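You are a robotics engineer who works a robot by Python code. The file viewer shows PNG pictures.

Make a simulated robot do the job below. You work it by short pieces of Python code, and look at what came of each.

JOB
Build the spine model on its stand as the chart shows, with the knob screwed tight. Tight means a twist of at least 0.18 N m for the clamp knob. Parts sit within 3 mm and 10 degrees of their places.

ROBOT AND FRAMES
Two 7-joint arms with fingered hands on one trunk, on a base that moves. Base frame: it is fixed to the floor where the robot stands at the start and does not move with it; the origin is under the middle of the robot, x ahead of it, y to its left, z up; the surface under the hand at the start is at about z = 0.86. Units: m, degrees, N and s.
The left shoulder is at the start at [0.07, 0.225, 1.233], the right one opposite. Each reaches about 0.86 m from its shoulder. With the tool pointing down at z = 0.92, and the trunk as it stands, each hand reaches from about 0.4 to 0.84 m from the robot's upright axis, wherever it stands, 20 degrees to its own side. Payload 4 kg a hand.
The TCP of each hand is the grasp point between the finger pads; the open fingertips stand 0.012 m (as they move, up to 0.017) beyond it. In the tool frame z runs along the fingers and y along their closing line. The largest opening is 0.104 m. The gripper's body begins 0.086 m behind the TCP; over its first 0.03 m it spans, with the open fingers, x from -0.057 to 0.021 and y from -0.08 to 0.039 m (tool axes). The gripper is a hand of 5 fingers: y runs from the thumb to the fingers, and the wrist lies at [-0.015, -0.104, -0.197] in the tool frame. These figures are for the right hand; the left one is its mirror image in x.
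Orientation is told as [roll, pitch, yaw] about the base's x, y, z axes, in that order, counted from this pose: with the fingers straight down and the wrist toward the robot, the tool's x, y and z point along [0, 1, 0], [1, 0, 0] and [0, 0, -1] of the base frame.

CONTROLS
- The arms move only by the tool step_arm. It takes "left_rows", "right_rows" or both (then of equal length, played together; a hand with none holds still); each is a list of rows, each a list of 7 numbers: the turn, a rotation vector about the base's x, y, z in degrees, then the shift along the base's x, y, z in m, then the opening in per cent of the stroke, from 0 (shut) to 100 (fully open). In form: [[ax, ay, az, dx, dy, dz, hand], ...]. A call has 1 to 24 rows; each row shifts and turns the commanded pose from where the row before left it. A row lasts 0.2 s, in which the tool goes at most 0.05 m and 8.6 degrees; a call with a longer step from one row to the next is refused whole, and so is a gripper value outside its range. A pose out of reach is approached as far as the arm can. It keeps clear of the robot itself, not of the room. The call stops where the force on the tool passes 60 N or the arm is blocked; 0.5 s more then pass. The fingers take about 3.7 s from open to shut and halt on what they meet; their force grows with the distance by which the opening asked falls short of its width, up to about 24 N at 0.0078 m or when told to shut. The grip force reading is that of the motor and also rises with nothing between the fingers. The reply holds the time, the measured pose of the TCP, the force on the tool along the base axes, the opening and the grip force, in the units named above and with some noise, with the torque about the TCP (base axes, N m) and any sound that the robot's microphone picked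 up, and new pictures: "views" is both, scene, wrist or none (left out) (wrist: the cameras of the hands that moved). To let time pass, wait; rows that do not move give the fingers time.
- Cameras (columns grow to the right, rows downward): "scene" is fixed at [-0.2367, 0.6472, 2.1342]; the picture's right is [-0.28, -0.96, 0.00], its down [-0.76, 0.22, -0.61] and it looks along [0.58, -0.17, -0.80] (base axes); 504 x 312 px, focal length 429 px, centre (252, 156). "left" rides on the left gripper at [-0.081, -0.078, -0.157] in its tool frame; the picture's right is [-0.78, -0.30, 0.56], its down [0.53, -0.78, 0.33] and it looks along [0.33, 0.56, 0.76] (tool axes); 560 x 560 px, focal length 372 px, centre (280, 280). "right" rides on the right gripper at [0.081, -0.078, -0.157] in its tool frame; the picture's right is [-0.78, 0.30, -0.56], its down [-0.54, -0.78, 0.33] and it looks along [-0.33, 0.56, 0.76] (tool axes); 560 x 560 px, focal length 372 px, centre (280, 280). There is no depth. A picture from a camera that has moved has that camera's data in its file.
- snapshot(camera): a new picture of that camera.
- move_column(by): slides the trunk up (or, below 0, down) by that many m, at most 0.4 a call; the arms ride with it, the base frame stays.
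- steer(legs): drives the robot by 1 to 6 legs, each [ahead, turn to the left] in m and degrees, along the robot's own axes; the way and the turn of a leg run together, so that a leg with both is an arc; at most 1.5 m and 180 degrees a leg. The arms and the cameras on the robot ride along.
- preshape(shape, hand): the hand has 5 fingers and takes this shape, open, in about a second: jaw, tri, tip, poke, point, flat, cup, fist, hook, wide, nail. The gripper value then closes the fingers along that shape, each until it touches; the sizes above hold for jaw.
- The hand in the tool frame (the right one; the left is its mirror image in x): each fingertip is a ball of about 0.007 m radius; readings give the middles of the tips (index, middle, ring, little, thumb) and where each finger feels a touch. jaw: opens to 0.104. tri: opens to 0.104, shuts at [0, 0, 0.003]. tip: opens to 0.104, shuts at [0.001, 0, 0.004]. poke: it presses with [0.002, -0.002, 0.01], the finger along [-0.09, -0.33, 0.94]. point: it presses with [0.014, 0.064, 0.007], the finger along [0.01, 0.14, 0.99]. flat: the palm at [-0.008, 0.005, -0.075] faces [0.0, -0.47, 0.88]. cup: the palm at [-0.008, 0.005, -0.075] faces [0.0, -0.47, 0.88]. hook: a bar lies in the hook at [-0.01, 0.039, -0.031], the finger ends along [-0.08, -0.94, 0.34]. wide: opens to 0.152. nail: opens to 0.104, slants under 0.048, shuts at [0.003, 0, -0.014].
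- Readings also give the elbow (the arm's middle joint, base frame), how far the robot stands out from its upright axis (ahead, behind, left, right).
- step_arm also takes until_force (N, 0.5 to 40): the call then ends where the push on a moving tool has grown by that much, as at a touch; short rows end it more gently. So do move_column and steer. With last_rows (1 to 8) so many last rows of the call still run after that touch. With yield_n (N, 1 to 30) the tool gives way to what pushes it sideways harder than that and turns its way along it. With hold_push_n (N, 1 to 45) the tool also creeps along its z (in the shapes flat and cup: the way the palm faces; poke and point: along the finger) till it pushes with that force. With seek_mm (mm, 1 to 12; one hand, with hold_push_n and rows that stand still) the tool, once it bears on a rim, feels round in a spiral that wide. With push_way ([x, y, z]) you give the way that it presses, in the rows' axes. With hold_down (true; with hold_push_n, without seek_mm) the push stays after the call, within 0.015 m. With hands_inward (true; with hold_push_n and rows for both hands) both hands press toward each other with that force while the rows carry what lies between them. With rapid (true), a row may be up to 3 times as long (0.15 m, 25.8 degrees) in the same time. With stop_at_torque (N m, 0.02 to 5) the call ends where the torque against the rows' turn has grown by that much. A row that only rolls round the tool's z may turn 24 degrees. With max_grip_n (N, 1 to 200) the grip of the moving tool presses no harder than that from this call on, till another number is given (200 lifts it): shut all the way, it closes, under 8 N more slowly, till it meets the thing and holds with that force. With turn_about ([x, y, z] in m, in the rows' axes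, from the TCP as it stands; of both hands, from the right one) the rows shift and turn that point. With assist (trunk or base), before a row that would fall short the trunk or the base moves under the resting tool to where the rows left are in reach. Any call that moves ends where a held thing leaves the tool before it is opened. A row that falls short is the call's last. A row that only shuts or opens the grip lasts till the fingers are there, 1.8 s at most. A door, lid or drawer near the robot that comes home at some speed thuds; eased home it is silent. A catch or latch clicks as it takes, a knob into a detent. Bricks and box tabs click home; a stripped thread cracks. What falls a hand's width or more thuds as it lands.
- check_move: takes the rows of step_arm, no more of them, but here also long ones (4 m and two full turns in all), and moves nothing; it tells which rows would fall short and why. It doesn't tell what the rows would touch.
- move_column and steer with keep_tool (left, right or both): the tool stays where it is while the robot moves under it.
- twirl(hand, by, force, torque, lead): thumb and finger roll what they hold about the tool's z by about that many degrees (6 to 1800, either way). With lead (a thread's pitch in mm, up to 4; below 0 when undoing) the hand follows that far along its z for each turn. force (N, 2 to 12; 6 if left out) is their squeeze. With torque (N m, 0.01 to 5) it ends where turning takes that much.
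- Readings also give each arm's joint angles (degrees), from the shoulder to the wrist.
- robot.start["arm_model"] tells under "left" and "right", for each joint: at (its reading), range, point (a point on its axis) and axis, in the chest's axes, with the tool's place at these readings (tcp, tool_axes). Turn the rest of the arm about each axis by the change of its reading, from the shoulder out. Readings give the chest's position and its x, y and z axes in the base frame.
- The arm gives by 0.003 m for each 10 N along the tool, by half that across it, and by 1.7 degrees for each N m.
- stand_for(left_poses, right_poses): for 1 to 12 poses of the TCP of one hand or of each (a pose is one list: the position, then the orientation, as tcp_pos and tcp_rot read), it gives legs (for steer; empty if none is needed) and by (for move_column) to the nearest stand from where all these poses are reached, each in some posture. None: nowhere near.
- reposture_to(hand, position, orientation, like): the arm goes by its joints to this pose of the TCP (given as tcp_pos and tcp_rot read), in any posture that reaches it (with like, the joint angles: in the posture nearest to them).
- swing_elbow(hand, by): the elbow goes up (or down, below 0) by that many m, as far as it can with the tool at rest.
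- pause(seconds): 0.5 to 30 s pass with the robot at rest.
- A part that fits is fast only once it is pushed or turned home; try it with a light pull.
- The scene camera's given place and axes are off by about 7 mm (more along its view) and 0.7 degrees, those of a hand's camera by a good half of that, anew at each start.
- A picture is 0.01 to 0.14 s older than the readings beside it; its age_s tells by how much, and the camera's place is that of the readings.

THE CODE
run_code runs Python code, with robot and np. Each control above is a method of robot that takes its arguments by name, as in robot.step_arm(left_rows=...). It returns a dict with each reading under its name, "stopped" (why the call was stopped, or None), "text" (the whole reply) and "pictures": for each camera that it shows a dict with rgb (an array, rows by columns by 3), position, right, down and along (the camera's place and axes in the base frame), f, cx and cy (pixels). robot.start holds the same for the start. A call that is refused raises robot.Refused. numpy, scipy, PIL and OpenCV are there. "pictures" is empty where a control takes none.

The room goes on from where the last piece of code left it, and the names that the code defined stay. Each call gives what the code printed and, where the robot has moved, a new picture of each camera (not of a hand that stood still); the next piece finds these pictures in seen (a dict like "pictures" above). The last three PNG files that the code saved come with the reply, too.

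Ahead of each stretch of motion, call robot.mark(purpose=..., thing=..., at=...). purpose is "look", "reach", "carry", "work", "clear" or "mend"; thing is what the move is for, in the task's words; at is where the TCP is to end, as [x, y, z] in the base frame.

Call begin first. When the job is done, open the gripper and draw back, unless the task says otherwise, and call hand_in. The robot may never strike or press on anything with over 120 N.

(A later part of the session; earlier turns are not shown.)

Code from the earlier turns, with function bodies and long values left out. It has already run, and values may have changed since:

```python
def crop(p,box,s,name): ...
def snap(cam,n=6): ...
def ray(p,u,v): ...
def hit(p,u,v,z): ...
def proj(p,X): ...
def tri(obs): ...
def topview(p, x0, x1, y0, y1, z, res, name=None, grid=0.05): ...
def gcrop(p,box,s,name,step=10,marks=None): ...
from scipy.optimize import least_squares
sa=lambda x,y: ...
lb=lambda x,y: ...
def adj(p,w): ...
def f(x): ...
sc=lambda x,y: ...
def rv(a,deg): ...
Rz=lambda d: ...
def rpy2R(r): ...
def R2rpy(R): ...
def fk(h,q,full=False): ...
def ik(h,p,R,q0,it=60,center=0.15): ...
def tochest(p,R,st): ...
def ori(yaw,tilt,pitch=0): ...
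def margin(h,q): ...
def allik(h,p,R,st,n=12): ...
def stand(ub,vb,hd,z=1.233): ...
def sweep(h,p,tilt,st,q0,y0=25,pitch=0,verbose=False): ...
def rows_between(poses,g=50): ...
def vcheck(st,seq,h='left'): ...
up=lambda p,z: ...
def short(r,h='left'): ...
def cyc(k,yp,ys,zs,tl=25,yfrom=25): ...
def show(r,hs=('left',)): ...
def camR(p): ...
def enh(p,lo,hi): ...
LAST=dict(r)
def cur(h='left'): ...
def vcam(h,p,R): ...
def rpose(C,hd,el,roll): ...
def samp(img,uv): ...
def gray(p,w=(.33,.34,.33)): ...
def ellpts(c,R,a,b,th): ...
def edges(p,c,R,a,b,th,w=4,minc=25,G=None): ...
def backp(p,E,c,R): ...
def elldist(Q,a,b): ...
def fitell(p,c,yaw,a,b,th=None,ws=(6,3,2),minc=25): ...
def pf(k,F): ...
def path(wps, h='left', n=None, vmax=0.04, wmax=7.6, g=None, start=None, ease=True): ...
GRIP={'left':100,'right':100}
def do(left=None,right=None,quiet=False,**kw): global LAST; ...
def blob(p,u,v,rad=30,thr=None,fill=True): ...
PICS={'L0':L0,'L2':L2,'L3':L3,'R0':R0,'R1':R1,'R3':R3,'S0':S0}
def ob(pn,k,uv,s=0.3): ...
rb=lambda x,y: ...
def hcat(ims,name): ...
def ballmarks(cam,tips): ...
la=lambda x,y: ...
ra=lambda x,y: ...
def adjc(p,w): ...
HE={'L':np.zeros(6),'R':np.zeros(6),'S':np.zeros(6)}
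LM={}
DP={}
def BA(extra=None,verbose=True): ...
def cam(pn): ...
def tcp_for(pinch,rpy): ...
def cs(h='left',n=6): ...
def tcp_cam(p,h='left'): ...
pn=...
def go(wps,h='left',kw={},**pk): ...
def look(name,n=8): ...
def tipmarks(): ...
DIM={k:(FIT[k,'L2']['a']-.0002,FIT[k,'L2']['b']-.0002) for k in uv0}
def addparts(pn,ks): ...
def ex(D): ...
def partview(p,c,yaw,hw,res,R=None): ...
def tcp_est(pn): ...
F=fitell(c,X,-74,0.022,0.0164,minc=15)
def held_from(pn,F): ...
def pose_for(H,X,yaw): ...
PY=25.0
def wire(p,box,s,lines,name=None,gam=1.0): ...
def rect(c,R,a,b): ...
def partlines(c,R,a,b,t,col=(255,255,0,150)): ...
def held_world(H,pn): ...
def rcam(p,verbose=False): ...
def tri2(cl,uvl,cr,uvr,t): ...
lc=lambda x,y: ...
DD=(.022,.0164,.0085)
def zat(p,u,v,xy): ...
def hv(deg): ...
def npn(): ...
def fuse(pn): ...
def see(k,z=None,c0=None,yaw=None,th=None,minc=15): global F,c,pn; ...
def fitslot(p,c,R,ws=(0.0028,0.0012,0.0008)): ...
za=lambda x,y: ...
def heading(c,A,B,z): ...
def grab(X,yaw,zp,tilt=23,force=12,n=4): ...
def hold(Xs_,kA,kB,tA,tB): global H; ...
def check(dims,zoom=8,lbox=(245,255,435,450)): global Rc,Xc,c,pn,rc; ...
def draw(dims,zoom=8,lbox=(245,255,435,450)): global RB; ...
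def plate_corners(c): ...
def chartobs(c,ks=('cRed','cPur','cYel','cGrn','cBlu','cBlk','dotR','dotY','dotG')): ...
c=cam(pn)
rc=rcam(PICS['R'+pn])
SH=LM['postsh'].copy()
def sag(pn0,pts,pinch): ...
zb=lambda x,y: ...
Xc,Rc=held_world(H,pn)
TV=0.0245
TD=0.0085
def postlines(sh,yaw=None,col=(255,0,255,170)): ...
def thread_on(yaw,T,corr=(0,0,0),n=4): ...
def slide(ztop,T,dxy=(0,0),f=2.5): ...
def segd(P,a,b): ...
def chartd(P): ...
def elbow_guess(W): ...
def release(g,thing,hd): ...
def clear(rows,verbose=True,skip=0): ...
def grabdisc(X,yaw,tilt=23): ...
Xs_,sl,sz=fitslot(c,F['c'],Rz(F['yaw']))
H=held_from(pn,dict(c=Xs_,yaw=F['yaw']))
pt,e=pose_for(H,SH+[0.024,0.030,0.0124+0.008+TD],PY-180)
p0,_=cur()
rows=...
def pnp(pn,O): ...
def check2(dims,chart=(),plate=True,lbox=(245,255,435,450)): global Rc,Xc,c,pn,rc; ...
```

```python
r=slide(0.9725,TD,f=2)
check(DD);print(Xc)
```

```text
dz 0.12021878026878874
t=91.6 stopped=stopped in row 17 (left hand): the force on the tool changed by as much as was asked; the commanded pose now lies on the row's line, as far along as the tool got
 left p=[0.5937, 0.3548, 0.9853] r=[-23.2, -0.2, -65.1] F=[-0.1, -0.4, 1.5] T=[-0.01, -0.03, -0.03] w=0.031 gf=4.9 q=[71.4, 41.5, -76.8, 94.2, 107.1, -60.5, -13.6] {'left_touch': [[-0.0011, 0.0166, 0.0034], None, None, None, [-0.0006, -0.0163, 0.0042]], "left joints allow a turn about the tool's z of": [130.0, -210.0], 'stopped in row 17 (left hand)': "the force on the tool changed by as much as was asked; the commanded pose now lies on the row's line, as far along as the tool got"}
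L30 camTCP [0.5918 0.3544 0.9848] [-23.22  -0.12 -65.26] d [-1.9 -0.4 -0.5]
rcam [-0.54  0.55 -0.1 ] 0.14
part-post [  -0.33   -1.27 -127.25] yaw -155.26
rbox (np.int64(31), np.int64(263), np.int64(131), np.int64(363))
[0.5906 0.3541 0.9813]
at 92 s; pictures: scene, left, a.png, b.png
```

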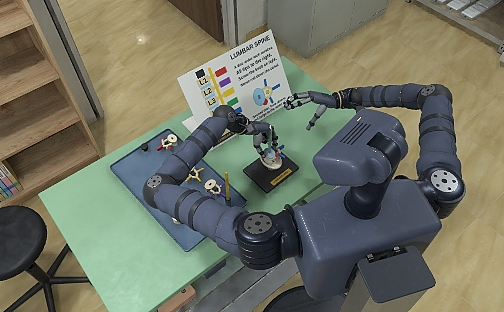

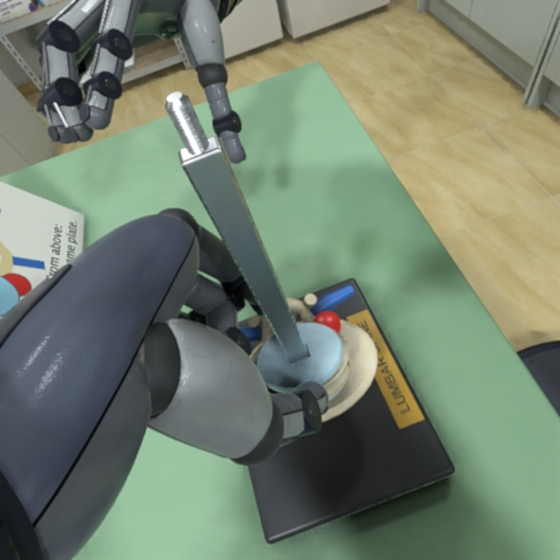

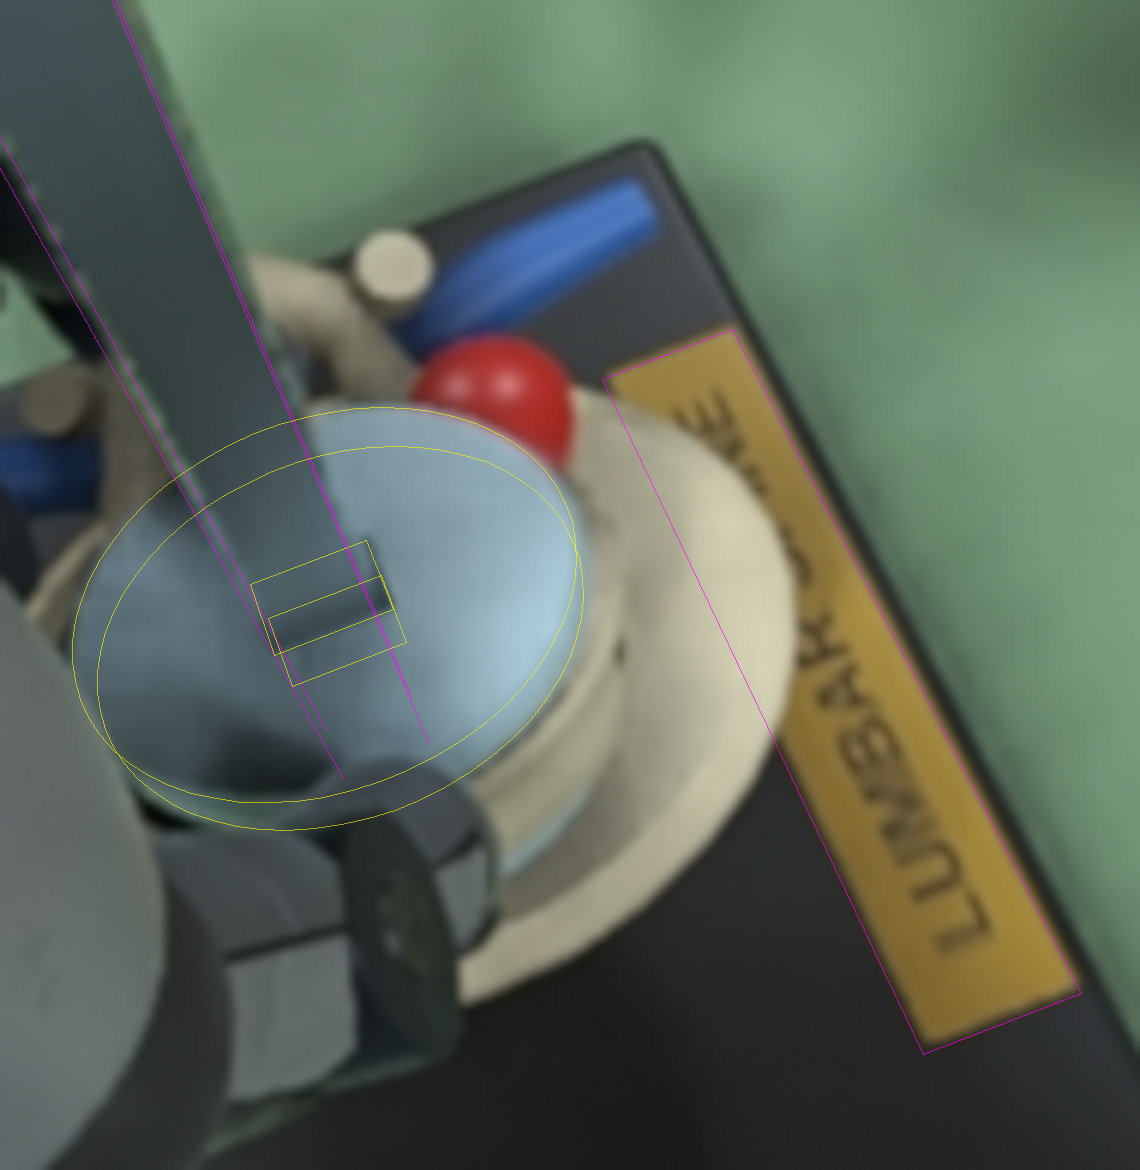

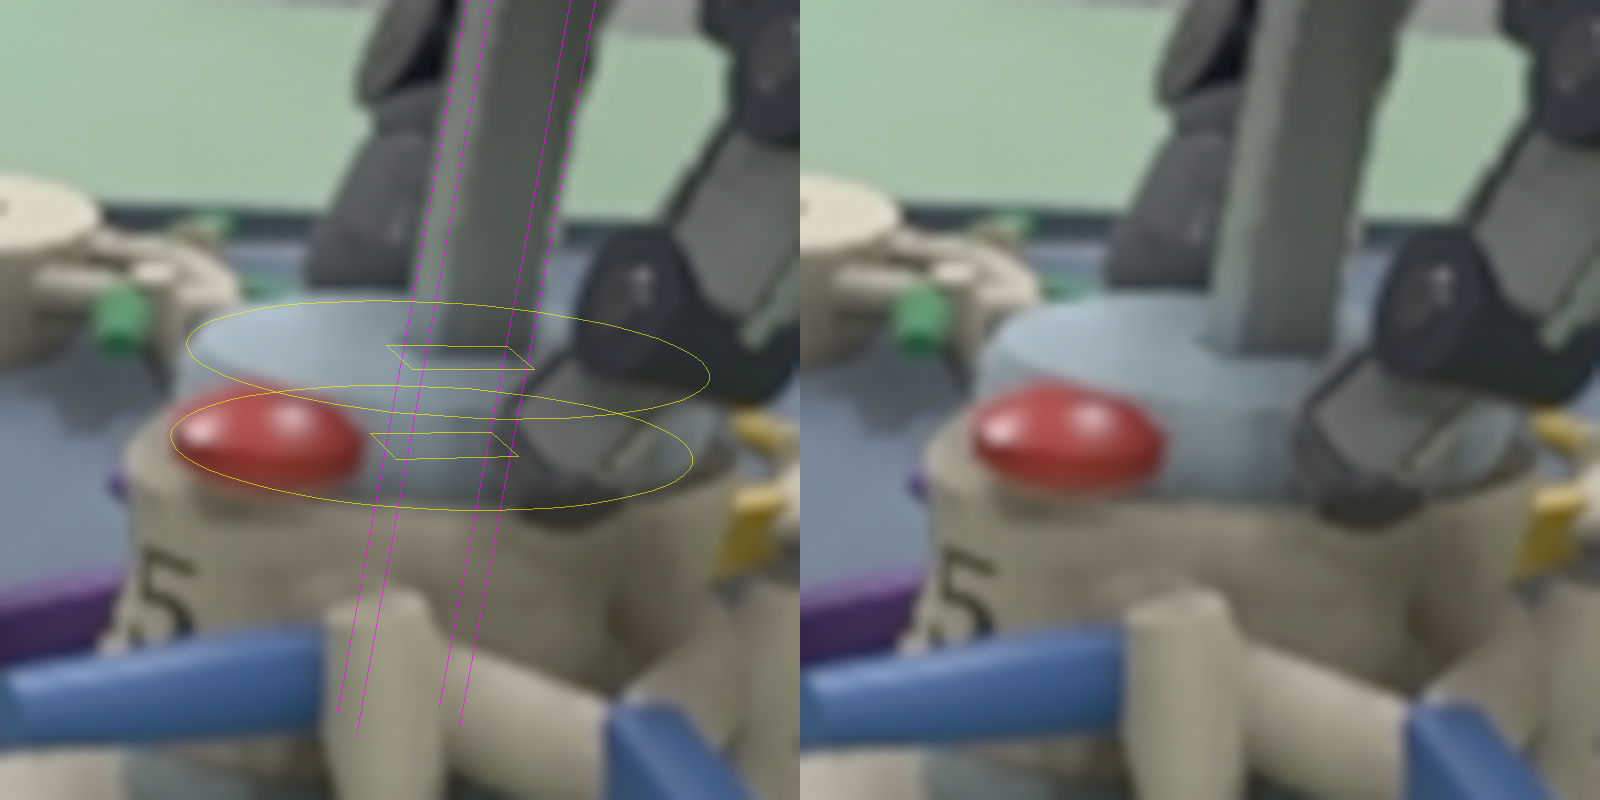

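```python
release(44,'second disc, with the red bulge',25)
p0,_=cur();e0=LAST['left_tcp_rot']
e=[-23,0,88];tgt=tcp_for(up(LM['L4'],0.905),e)
rows=path([(p0+0.017*hv(25)+[0,0,0.018],e0),(p0+0.048*hv(32)+[0,0,0.05],[-23,0,-60]),([0.65,0.50,1.075],[-23,0,-22]),([0.61,0.65,1.06],[-23,0,32]),([0.52,0.70,0.975],[-23,0,75]),(tgt,e)],n=24,wmax=8,g=63)
print(np.linalg.norm(np.array(rows)[:,:3],axis=1).max(),np.linalg.norm(np.array(rows)[:,3:6],axis=1).max())
o=clear(rows)
assert o['rod'][0]>0.03 and short(robot.check_move(left_rows=rows))=='ok'
robot.mark(purpose='reach',thing='vertebra L4',at=[0.493,0.695,0.882])
do(rows);see('L4');Xs_,sl,sz=fitslot(c,F['c'],Rz(88));print(Xs_,sl,sz)
```

```text
t=93.1 stopped=None
 left p=[0.5937, 0.355, 0.985] r=[-23.2, -0.2, -65.1] F=[1.2, 0.9, -0.3] T=[0.02, -0.01, 0.0] w=0.0453 gf=0.1 q=[71.3, 41.5, -76.8, 94.2, 107.0, -60.5, -13.7] {'left_mean force': [-0.04, -0.25, 0.65], 'right_mean force': [0.05, 0.0, 0.22], "left joints allow a turn about the tool's z of": [130.0, -210.0]}
7.322170987623128 0.0341334132709996
24 {'rod': (0.061, 23, 20), 'post': (0.017, 0, 9), 'chart': (0.141, 9, 2), 'right': (0.064, 1, 4)} ok
t=98.4 stopped=None
 left p=[0.4913, 0.6952, 0.9068] r=[-22.7, 0.1, 88.0] F=[0.4, -0.5, -0.9] T=[0.02, 0.01, -0.04] w=0.0646 gf=0.1 q=[61.0, 80.1, -95.8, 135.5, 25.7, -95.4, 161.8] {"left joints allow a turn about the tool's z of": [110.0, -20.0]}
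L31 camTCP [0.4904 0.6983 0.9063] [-22.75  -0.09  87.98] d [-0.9  3.1 -0.5]
L4 [0.493  0.6955 0.8898] yaw 88.1 a 24.56 b 17.66 res 0.056 n 90 [304.19 365.  ]
[0.4931 0.6955 0.8898] -0.3478823941085753 (np.float64(10.280231710132812), np.float64(6.331503283198232))
at 98 s; pictures: scene, left, a.png
```

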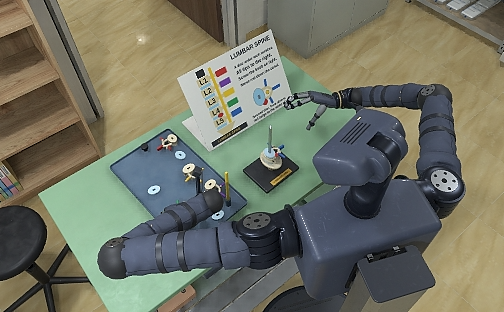

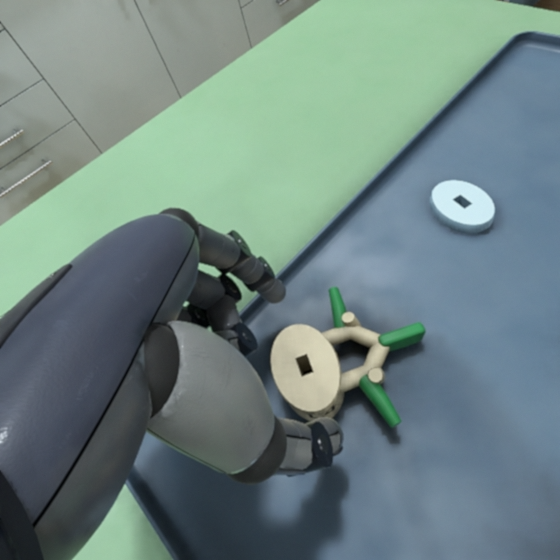

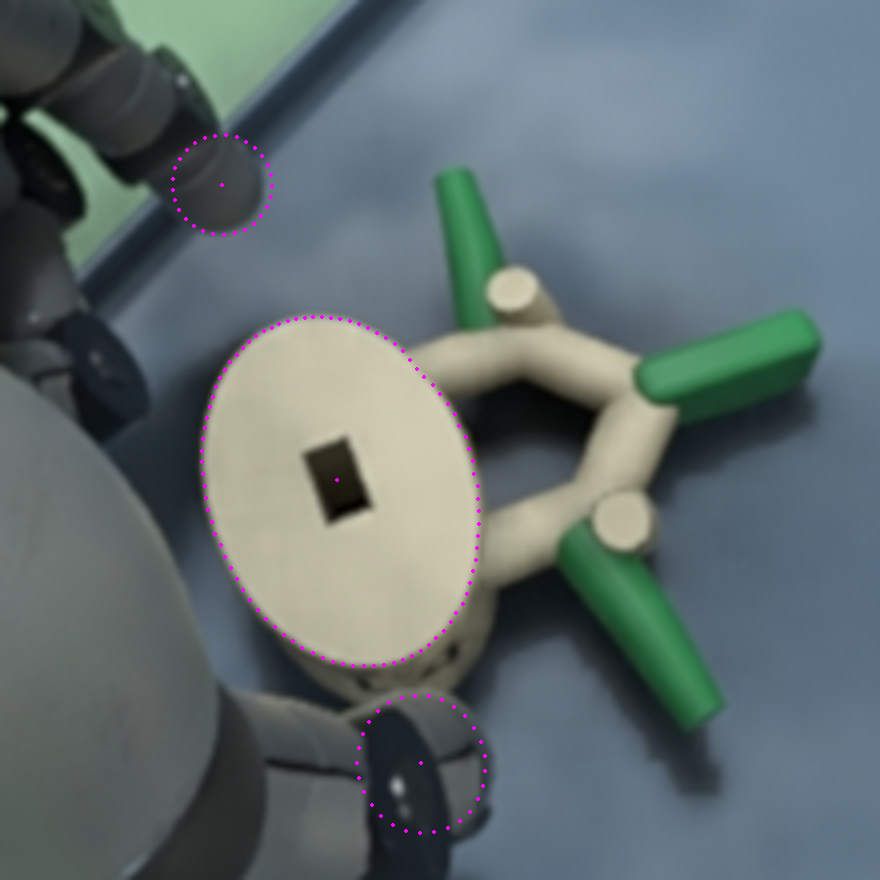

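```python
LM['L4']=Xs_;r=grab(Xs_,88.0,0.8795)
see('L4');Xs_,sl,sz=fitslot(c,F['c'],Rz(F['yaw']));print(Xs_,sl,sz)
```

```text
t=101.5 stopped=None
 left p=[0.4921, 0.6946, 0.8807] r=[-23.2, 0.3, 87.9] F=[0.8, -0.2, -0.2] T=[0.0, -0.01, 0.03] w=0.0437 gf=12.2 q=[57.9, 78.0, -97.1, 132.7, 22.4, -93.3, 164.4] {'left_mean force': [-0.01, 0.1, 0.18], 'left_touch': [[-0.0005, 0.0239, 0.0037], None, None, None, [-0.0011, -0.0273, 0.0035]], 'right_mean force': [-0.21, -0.37, -0.51], "left joints allow a turn about the tool's z of": [110.0, -10.0]}
L32 camTCP [0.4917 0.6965 0.8818] [-23.29   0.07  87.88] d [-0.4  1.9  1.1]
L4 [0.4937 0.6944 0.8898] yaw 88.2 a 24.54 b 17.54 res 0.052 n 90 [295.19 348.06]
[0.4938 0.6945 0.8898] -0.40865347910233407 (np.float64(10.375835872317115), np.float64(6.417835987422431))
at 101 s; pictures: scene, left, a.png
```

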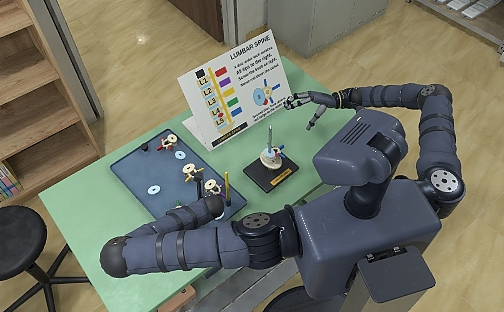

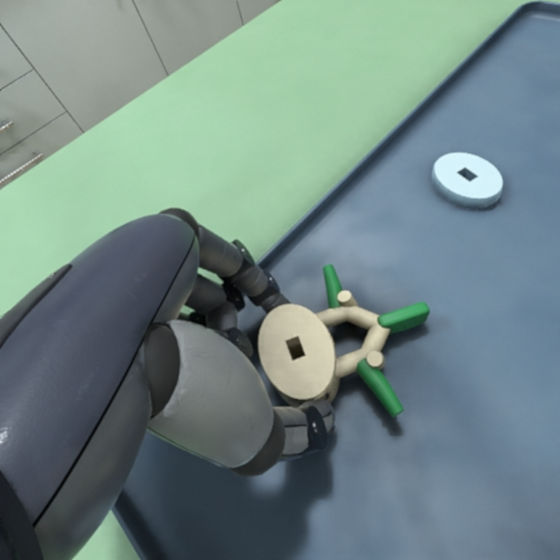

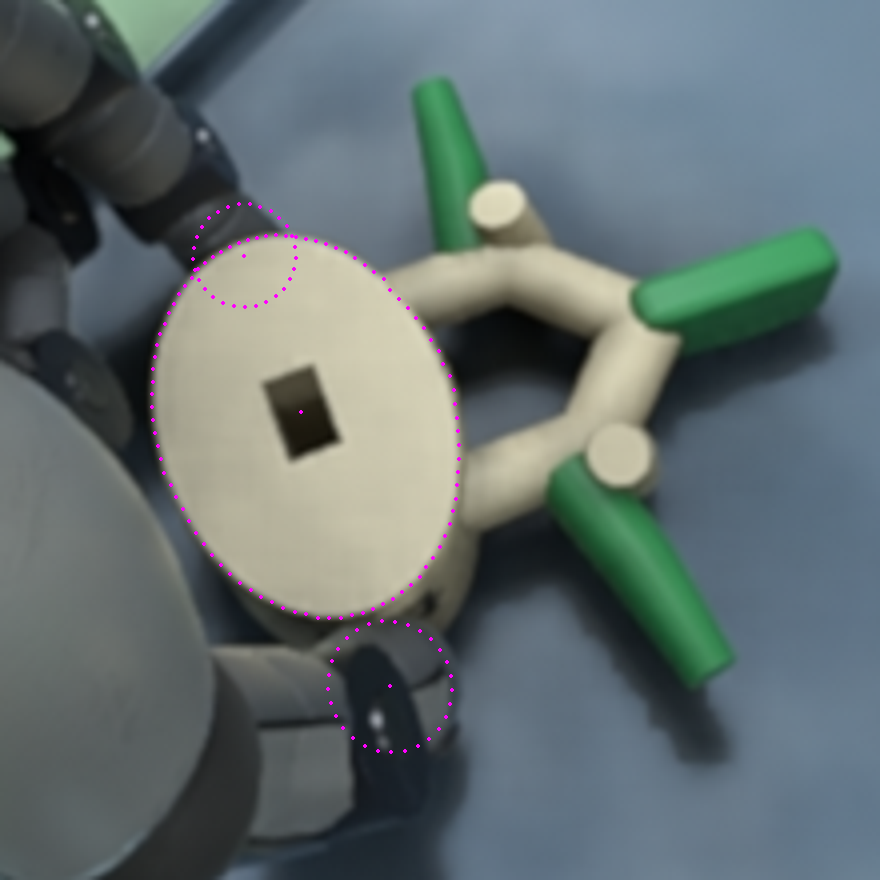

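```python
KP=[(620,457),(497,205),(713,669),(432,82),(820,247)]
hold(Xs_,*KP[:4]);H0=dict(H);pn0=pn;uvs0=proj(c,Xs_)
pt,e=pose_for(H,SH+0.028*hv(72)+[0,0,0.0124+0.008+TV],PY);print(pt,e)
p0,_=cur()
rows=path([(p0+[0.004,0,0.035],[-23.3,0,87]),([0.565,0.68,1.03],[-23.3,0,66]),([0.625,0.55,1.135],[-23.3,0,40]),([0.615,0.44,1.153],[-23.3,0,e[2]+3]),(pt,e)],vmax=0.035,wmax=6.5)
o=clear(rows);assert o['rod'][0]>0.03 and short(robot.check_move(left_rows=rows))=='ok'
robot.mark(purpose='carry',thing='vertebra L4',at=[0.591,0.355,0.998])
do(rows)
CH=('cRed','cPur','cYel','cGrn','cBlu','cBlk','dotR','dotY','dotG')
check2((*DIM['L4'],TV),CH)
```

```text
(np.float64(87.99121268536948), np.float64(0.035342287721071855)) (np.float64(87.71664825994159), np.float64(0.0830523086890498))
[-0.0053 -0.0013 -0.0067]
[0.5999 0.3845 1.1452] [-23.2924   0.0677  25.0698]
17 {'rod': (0.054, 0, 20), 'post': (0.02, 16, 1), 'chart': (0.193, 10, 0), 'right': (0.156, 16, 0)} ok
t=105.4 stopped=None
 left p=[0.5988, 0.3829, 1.1466] r=[-23.3, 0.2, 25.1] F=[-0.4, 0.0, 0.0] T=[0.03, 0.03, -0.04] w=0.0437 gf=12.2 q=[92.0, 42.2, -74.1, 127.6, 59.0, -95.8, 113.4] {'left_touch': [[-0.0012, 0.0234, 0.0036], None, None, None, [-0.0011, -0.0281, 0.0041]], "left joints allow a turn about the tool's z of": [260.0, -70.0]}
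L33 camTCP [0.5993 0.3836 1.1473] [-23.3    0.04  25.13] d [0.5 0.7 0.7]
rcam [-0.77  0.88 -0.14] 0.13
pnp [-0.26 -0.4   1.04  0.27  0.19  0.06] [[-0.1, -0.2], [0.1, -0.1], [0.1, 0.0], [-0.2, 0.1], [-0.1, 0.1], [-0.1, 0.1], [-0.1, 0.1], [-0.1, 0.1], [-0.0, 0.0], [0.1, 0.1], [0.2, -0.1], [0.2, 0.1], [0.2, -0.1]]
part-post [ 8.42 26.19 46.42] yaw 25.05
rbox (np.int64(84), np.int64(55), np.int64(184), np.int64(155))
at 105 s; pictures: scene, left, a.png, b.png
```

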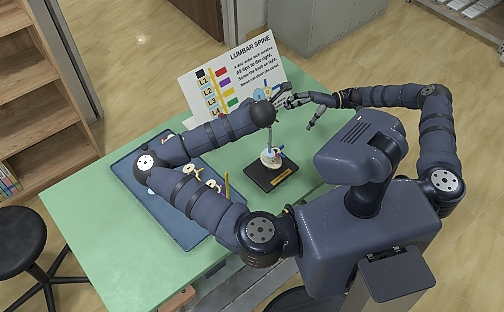

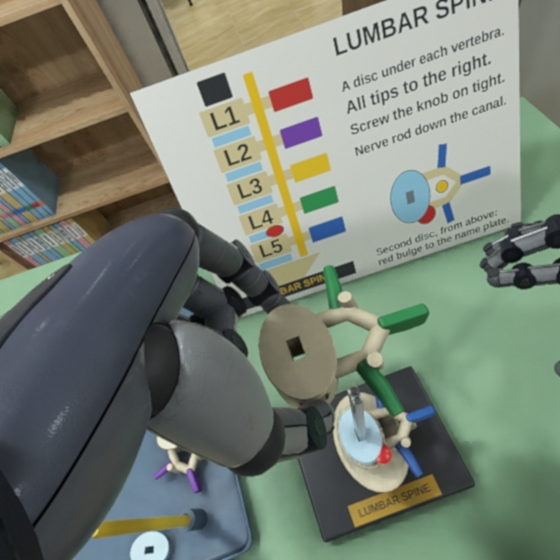

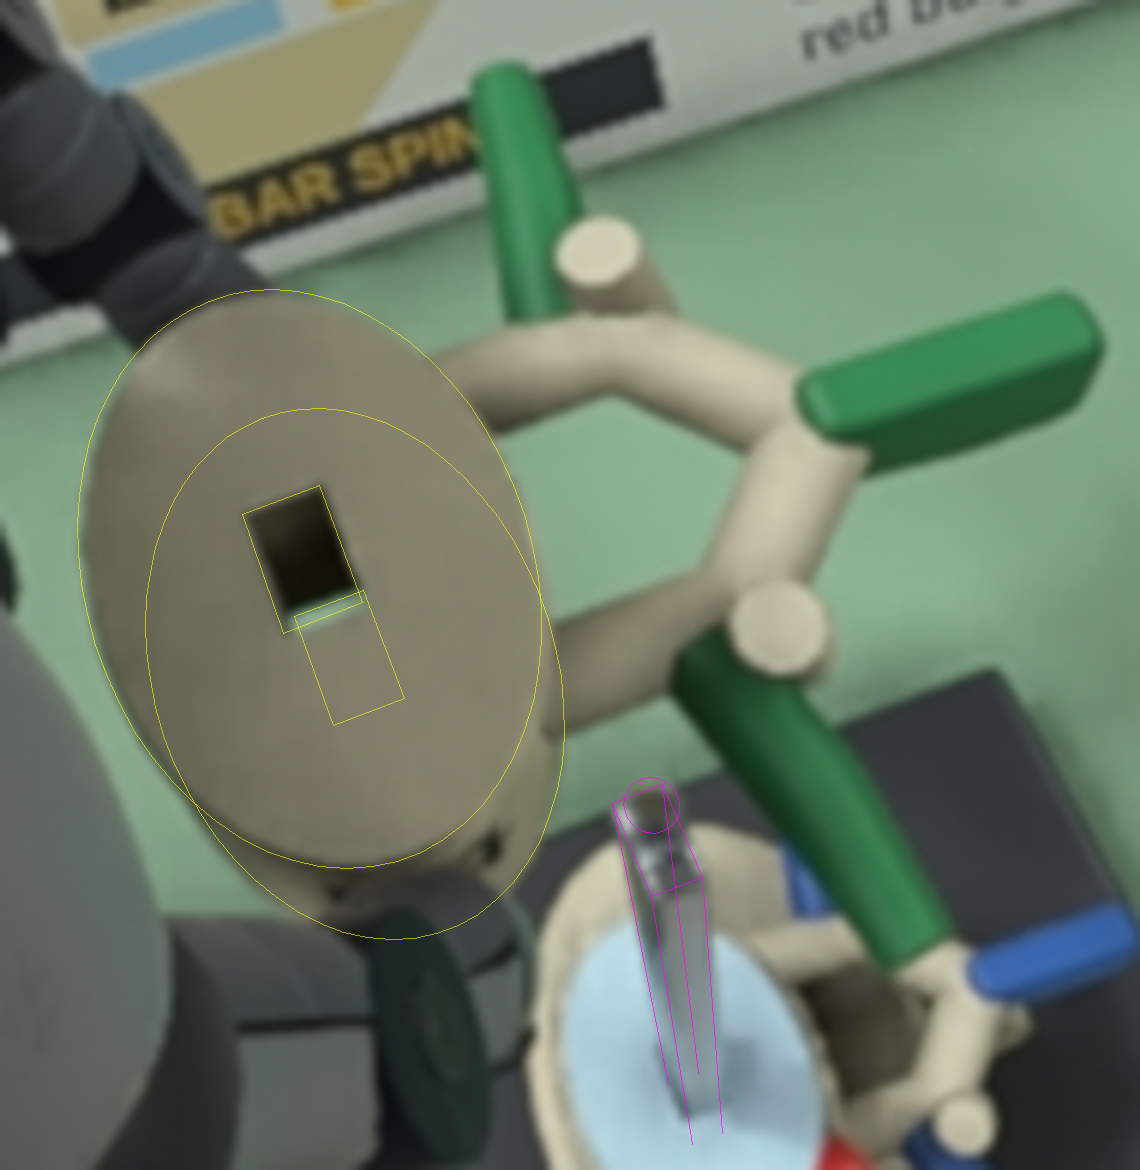

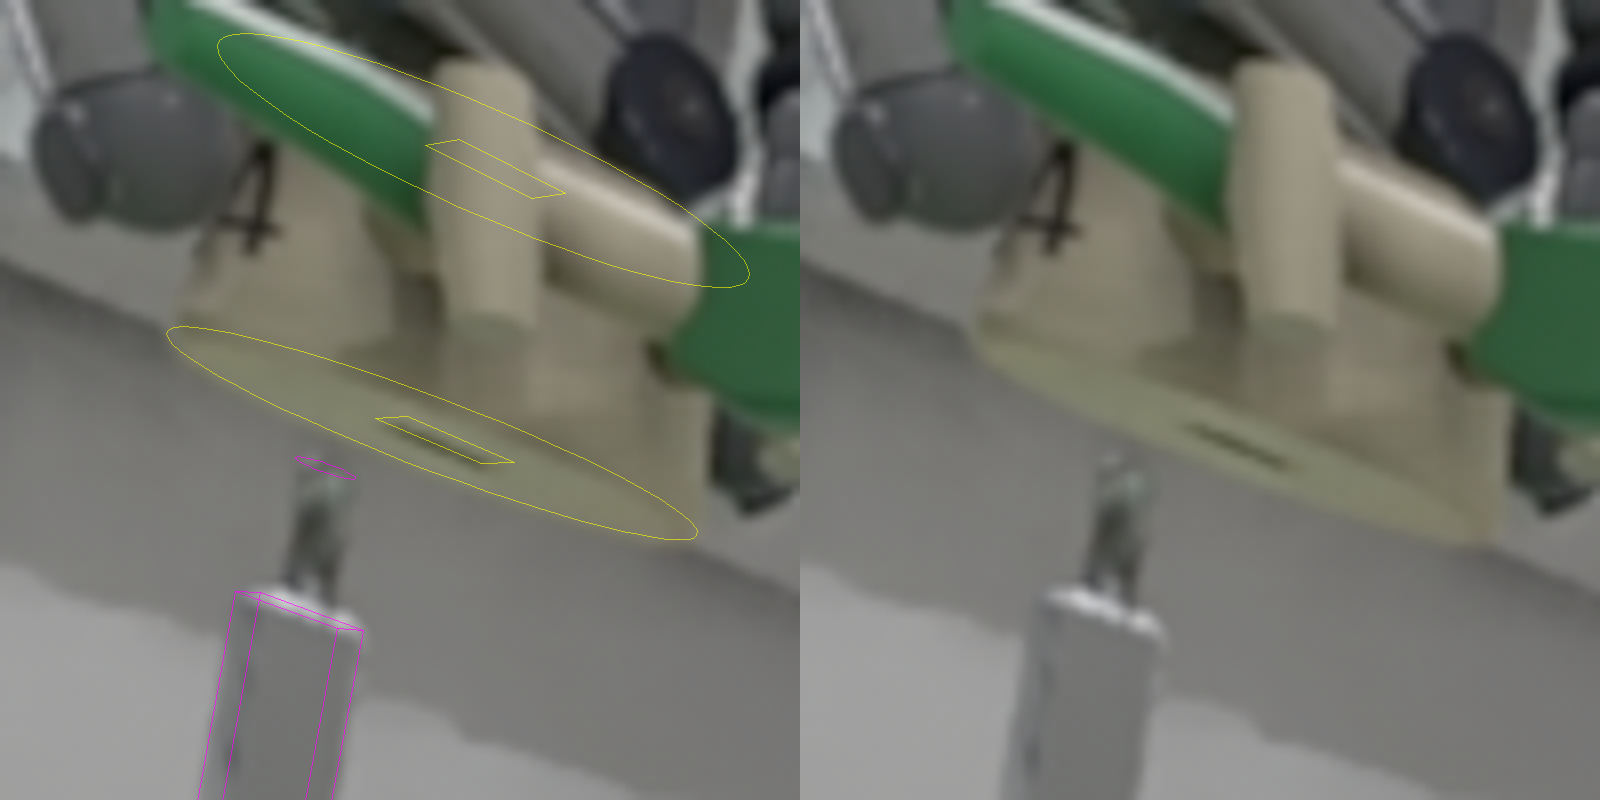

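```python
def dosag(KP2,slot2):
    global H
    mv,Q=sag(pn0,[(za(*a),z,zb(*b)) for a,z,b in zip(KP,(.888,.888,.882,.882,.882),KP2)]+[(uvs0,.8898,zb(*slot2))],np.array([-0.0005,-0.001,0.0036]))
    H=dict(c=mv(H0['c']),R=Q@H0['R'])
dosag([(779,627),(598,251),(915,955),(503,68),(1077,319)],(305,559))
r=thread_on(PY,TV,(-0.0003,0,0))
check2((*DIM['L4'],TV),CH)
```

```text
sag [0.15 0.8  0.33] [ 0.14 -0.02  0.  ] res [ 0.1  0.7  0.   0.2  0.2 -0.9 -0.3 -0.1  0.5  0.3 -0.5 -0.1]
[ -8.0831 -26.2618  -5.4893] [-24.0871   0.0671  25.4351]
t=106.5 stopped=None
 left p=[0.5919, 0.3592, 1.139] r=[-23.9, 0.0, 25.6] F=[0.5, -0.1, -0.5] T=[0.0, 0.05, -0.02] w=0.0437 gf=11.6 q=[91.5, 37.3, -75.1, 127.7, 57.2, -98.3, 118.0] {'left_touch': [[-0.0012, 0.0237, 0.0035], None, None, None, [-0.0014, -0.0265, 0.0043]], "left joints allow a turn about the tool's z of": [270.0, -60.0]}
t=109.5 stopped=stopped in row 12 (left hand): the force on the tool changed by as much as was asked; the commanded pose now lies on the row's line, as far along as the tool got
 left p=[0.5912, 0.3576, 1.12] r=[-23.9, 0.0, 25.6] F=[-0.8, 0.1, -0.1] T=[0.0, 0.02, -0.03] w=0.0434 gf=12.2 q=[89.0, 37.7, -76.7, 128.6, 54.0, -97.2, 118.8] {'left_touch': [[-0.0008, 0.0241, 0.0033], None, None, None, [-0.001, -0.0271, 0.0047]], "left joints allow a turn about the tool's z of": [270.0, -60.0], 'stopped in row 12 (left hand)': "the force on the tool changed by as much as was asked; the commanded pose now lies on the row's line, as far along as the tool got"}
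L34 camTCP [0.5915 0.3579 1.12  ] [-23.92   0.01  25.48] d [0.3 0.3 0. ]
rcam [-0.17  0.48 -0.19] 0.12
pnp [-0.11 -0.13  0.9  -0.79 -0.12 -0.08] [[-0.2, -0.2], [0.1, -0.2], [0.2, -0.0], [-0.1, 0.2], [-0.0, 0.1], [-0.1, 0.1], [-0.1, 0.1], [-0.1, 0.1], [-0.1, 0.1], [0.1, -0.1], [0.1, -0.1], [0.1, 0.1], [0.1, 0.1]]
part-post [ 0.25  0.62 19.37] yaw 25.06
rbox (np.int64(65), np.int64(84), np.int64(165), np.int64(184))
at 109 s; pictures: scene, left, a.png, b.png
```

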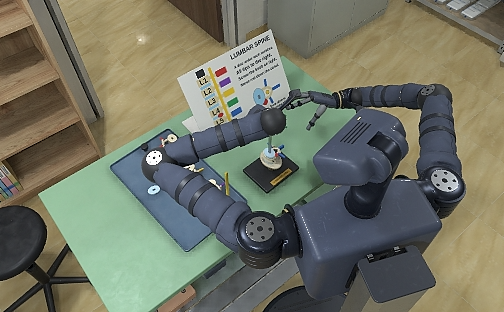

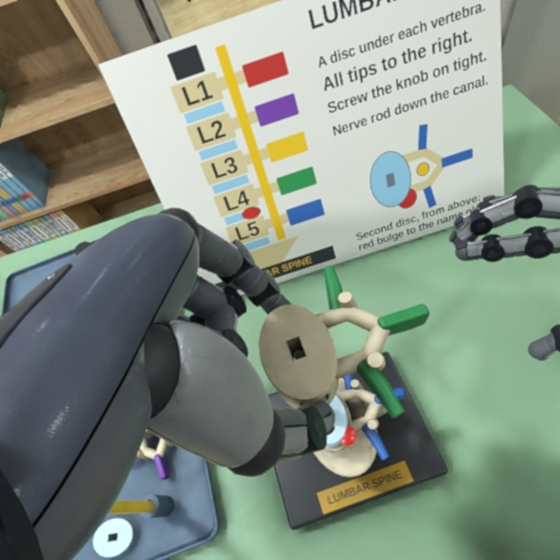

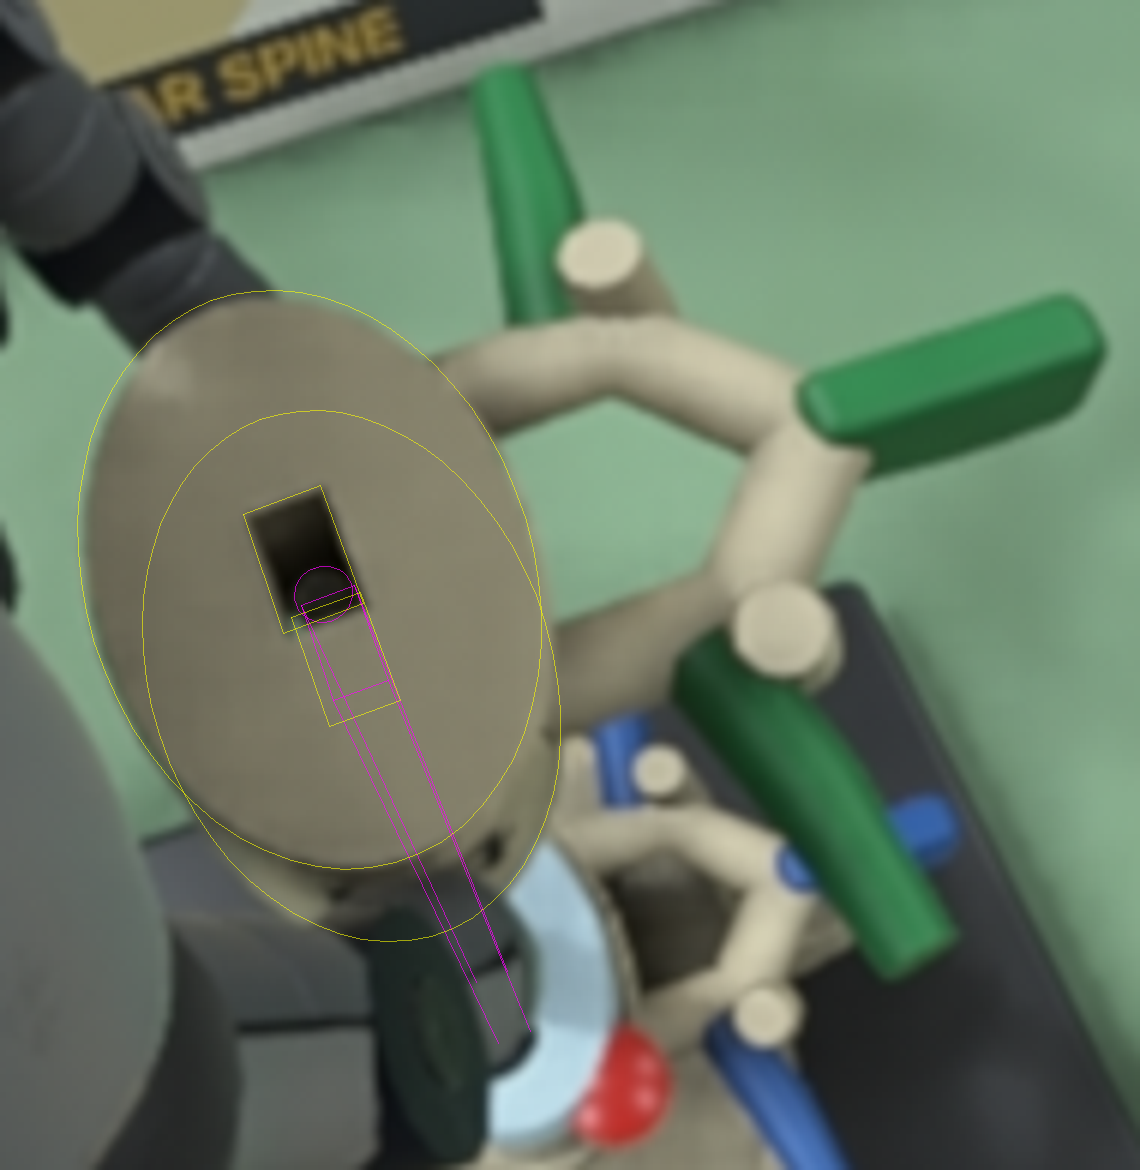

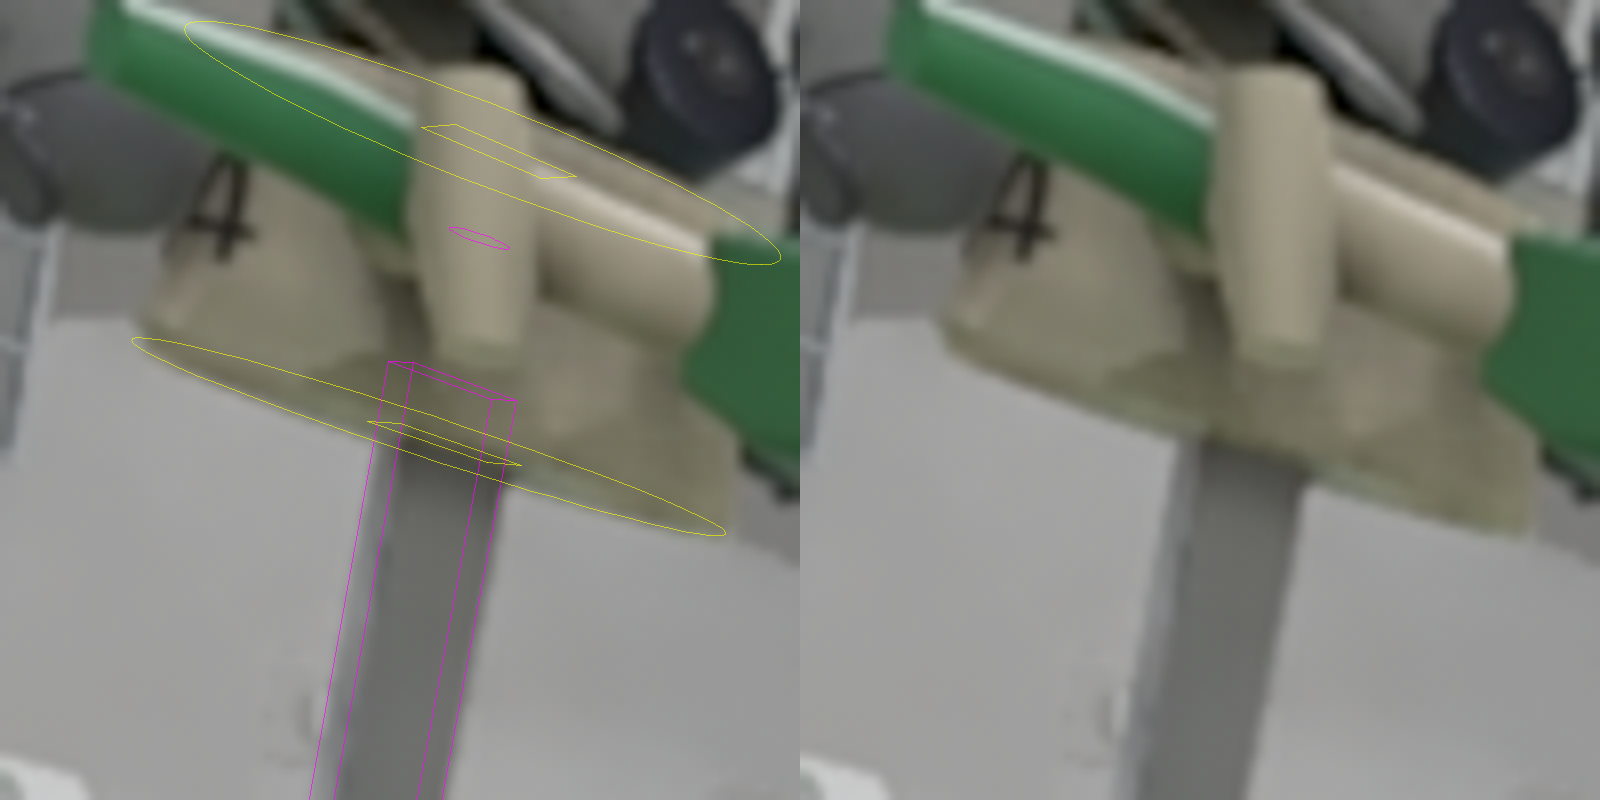

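```python
r=slide(0.9818,TV,(-0.0003,-0.0005),f=3)
check((*DIM['L4'],TV));print(Xc)
```

```text
dz 0.1215846293107492
t=116.0 stopped=stopped in row 18 (left hand): the force on the tool changed by as much as was asked; the commanded pose now lies on the row's line, as far along as the tool got
 left p=[0.5904, 0.3567, 0.9979] r=[-24.0, 0.0, 25.6] F=[-0.5, -0.2, 1.3] T=[-0.01, 0.01, -0.03] w=0.042 gf=12.1 q=[75.4, 38.7, -87.6, 128.5, 34.0, -89.5, 123.2] {'left_touch': [[-0.0008, 0.0239, 0.0049], None, None, None, [-0.0024, -0.0257, 0.0038]], "left joints allow a turn about the tool's z of": [360.0, -60.0], 'stopped in row 18 (left hand)': "the force on the tool changed by as much as was asked; the commanded pose now lies on the row's line, as far along as the tool got"}
L35 camTCP [0.5911 0.3587 0.9975] [-23.87   0.04  25.58] d [ 0.7  2.  -0.4]
rcam [-0.19  0.25 -0.07] 0.07
part-post [  -0.79    0.15 -102.22] yaw 25.15
rbox (np.int64(33), np.int64(251), np.int64(133), np.int64(351))
[0.5902 0.3555 1.0063]
at 116 s; pictures: scene, left, a.png, b.png
```

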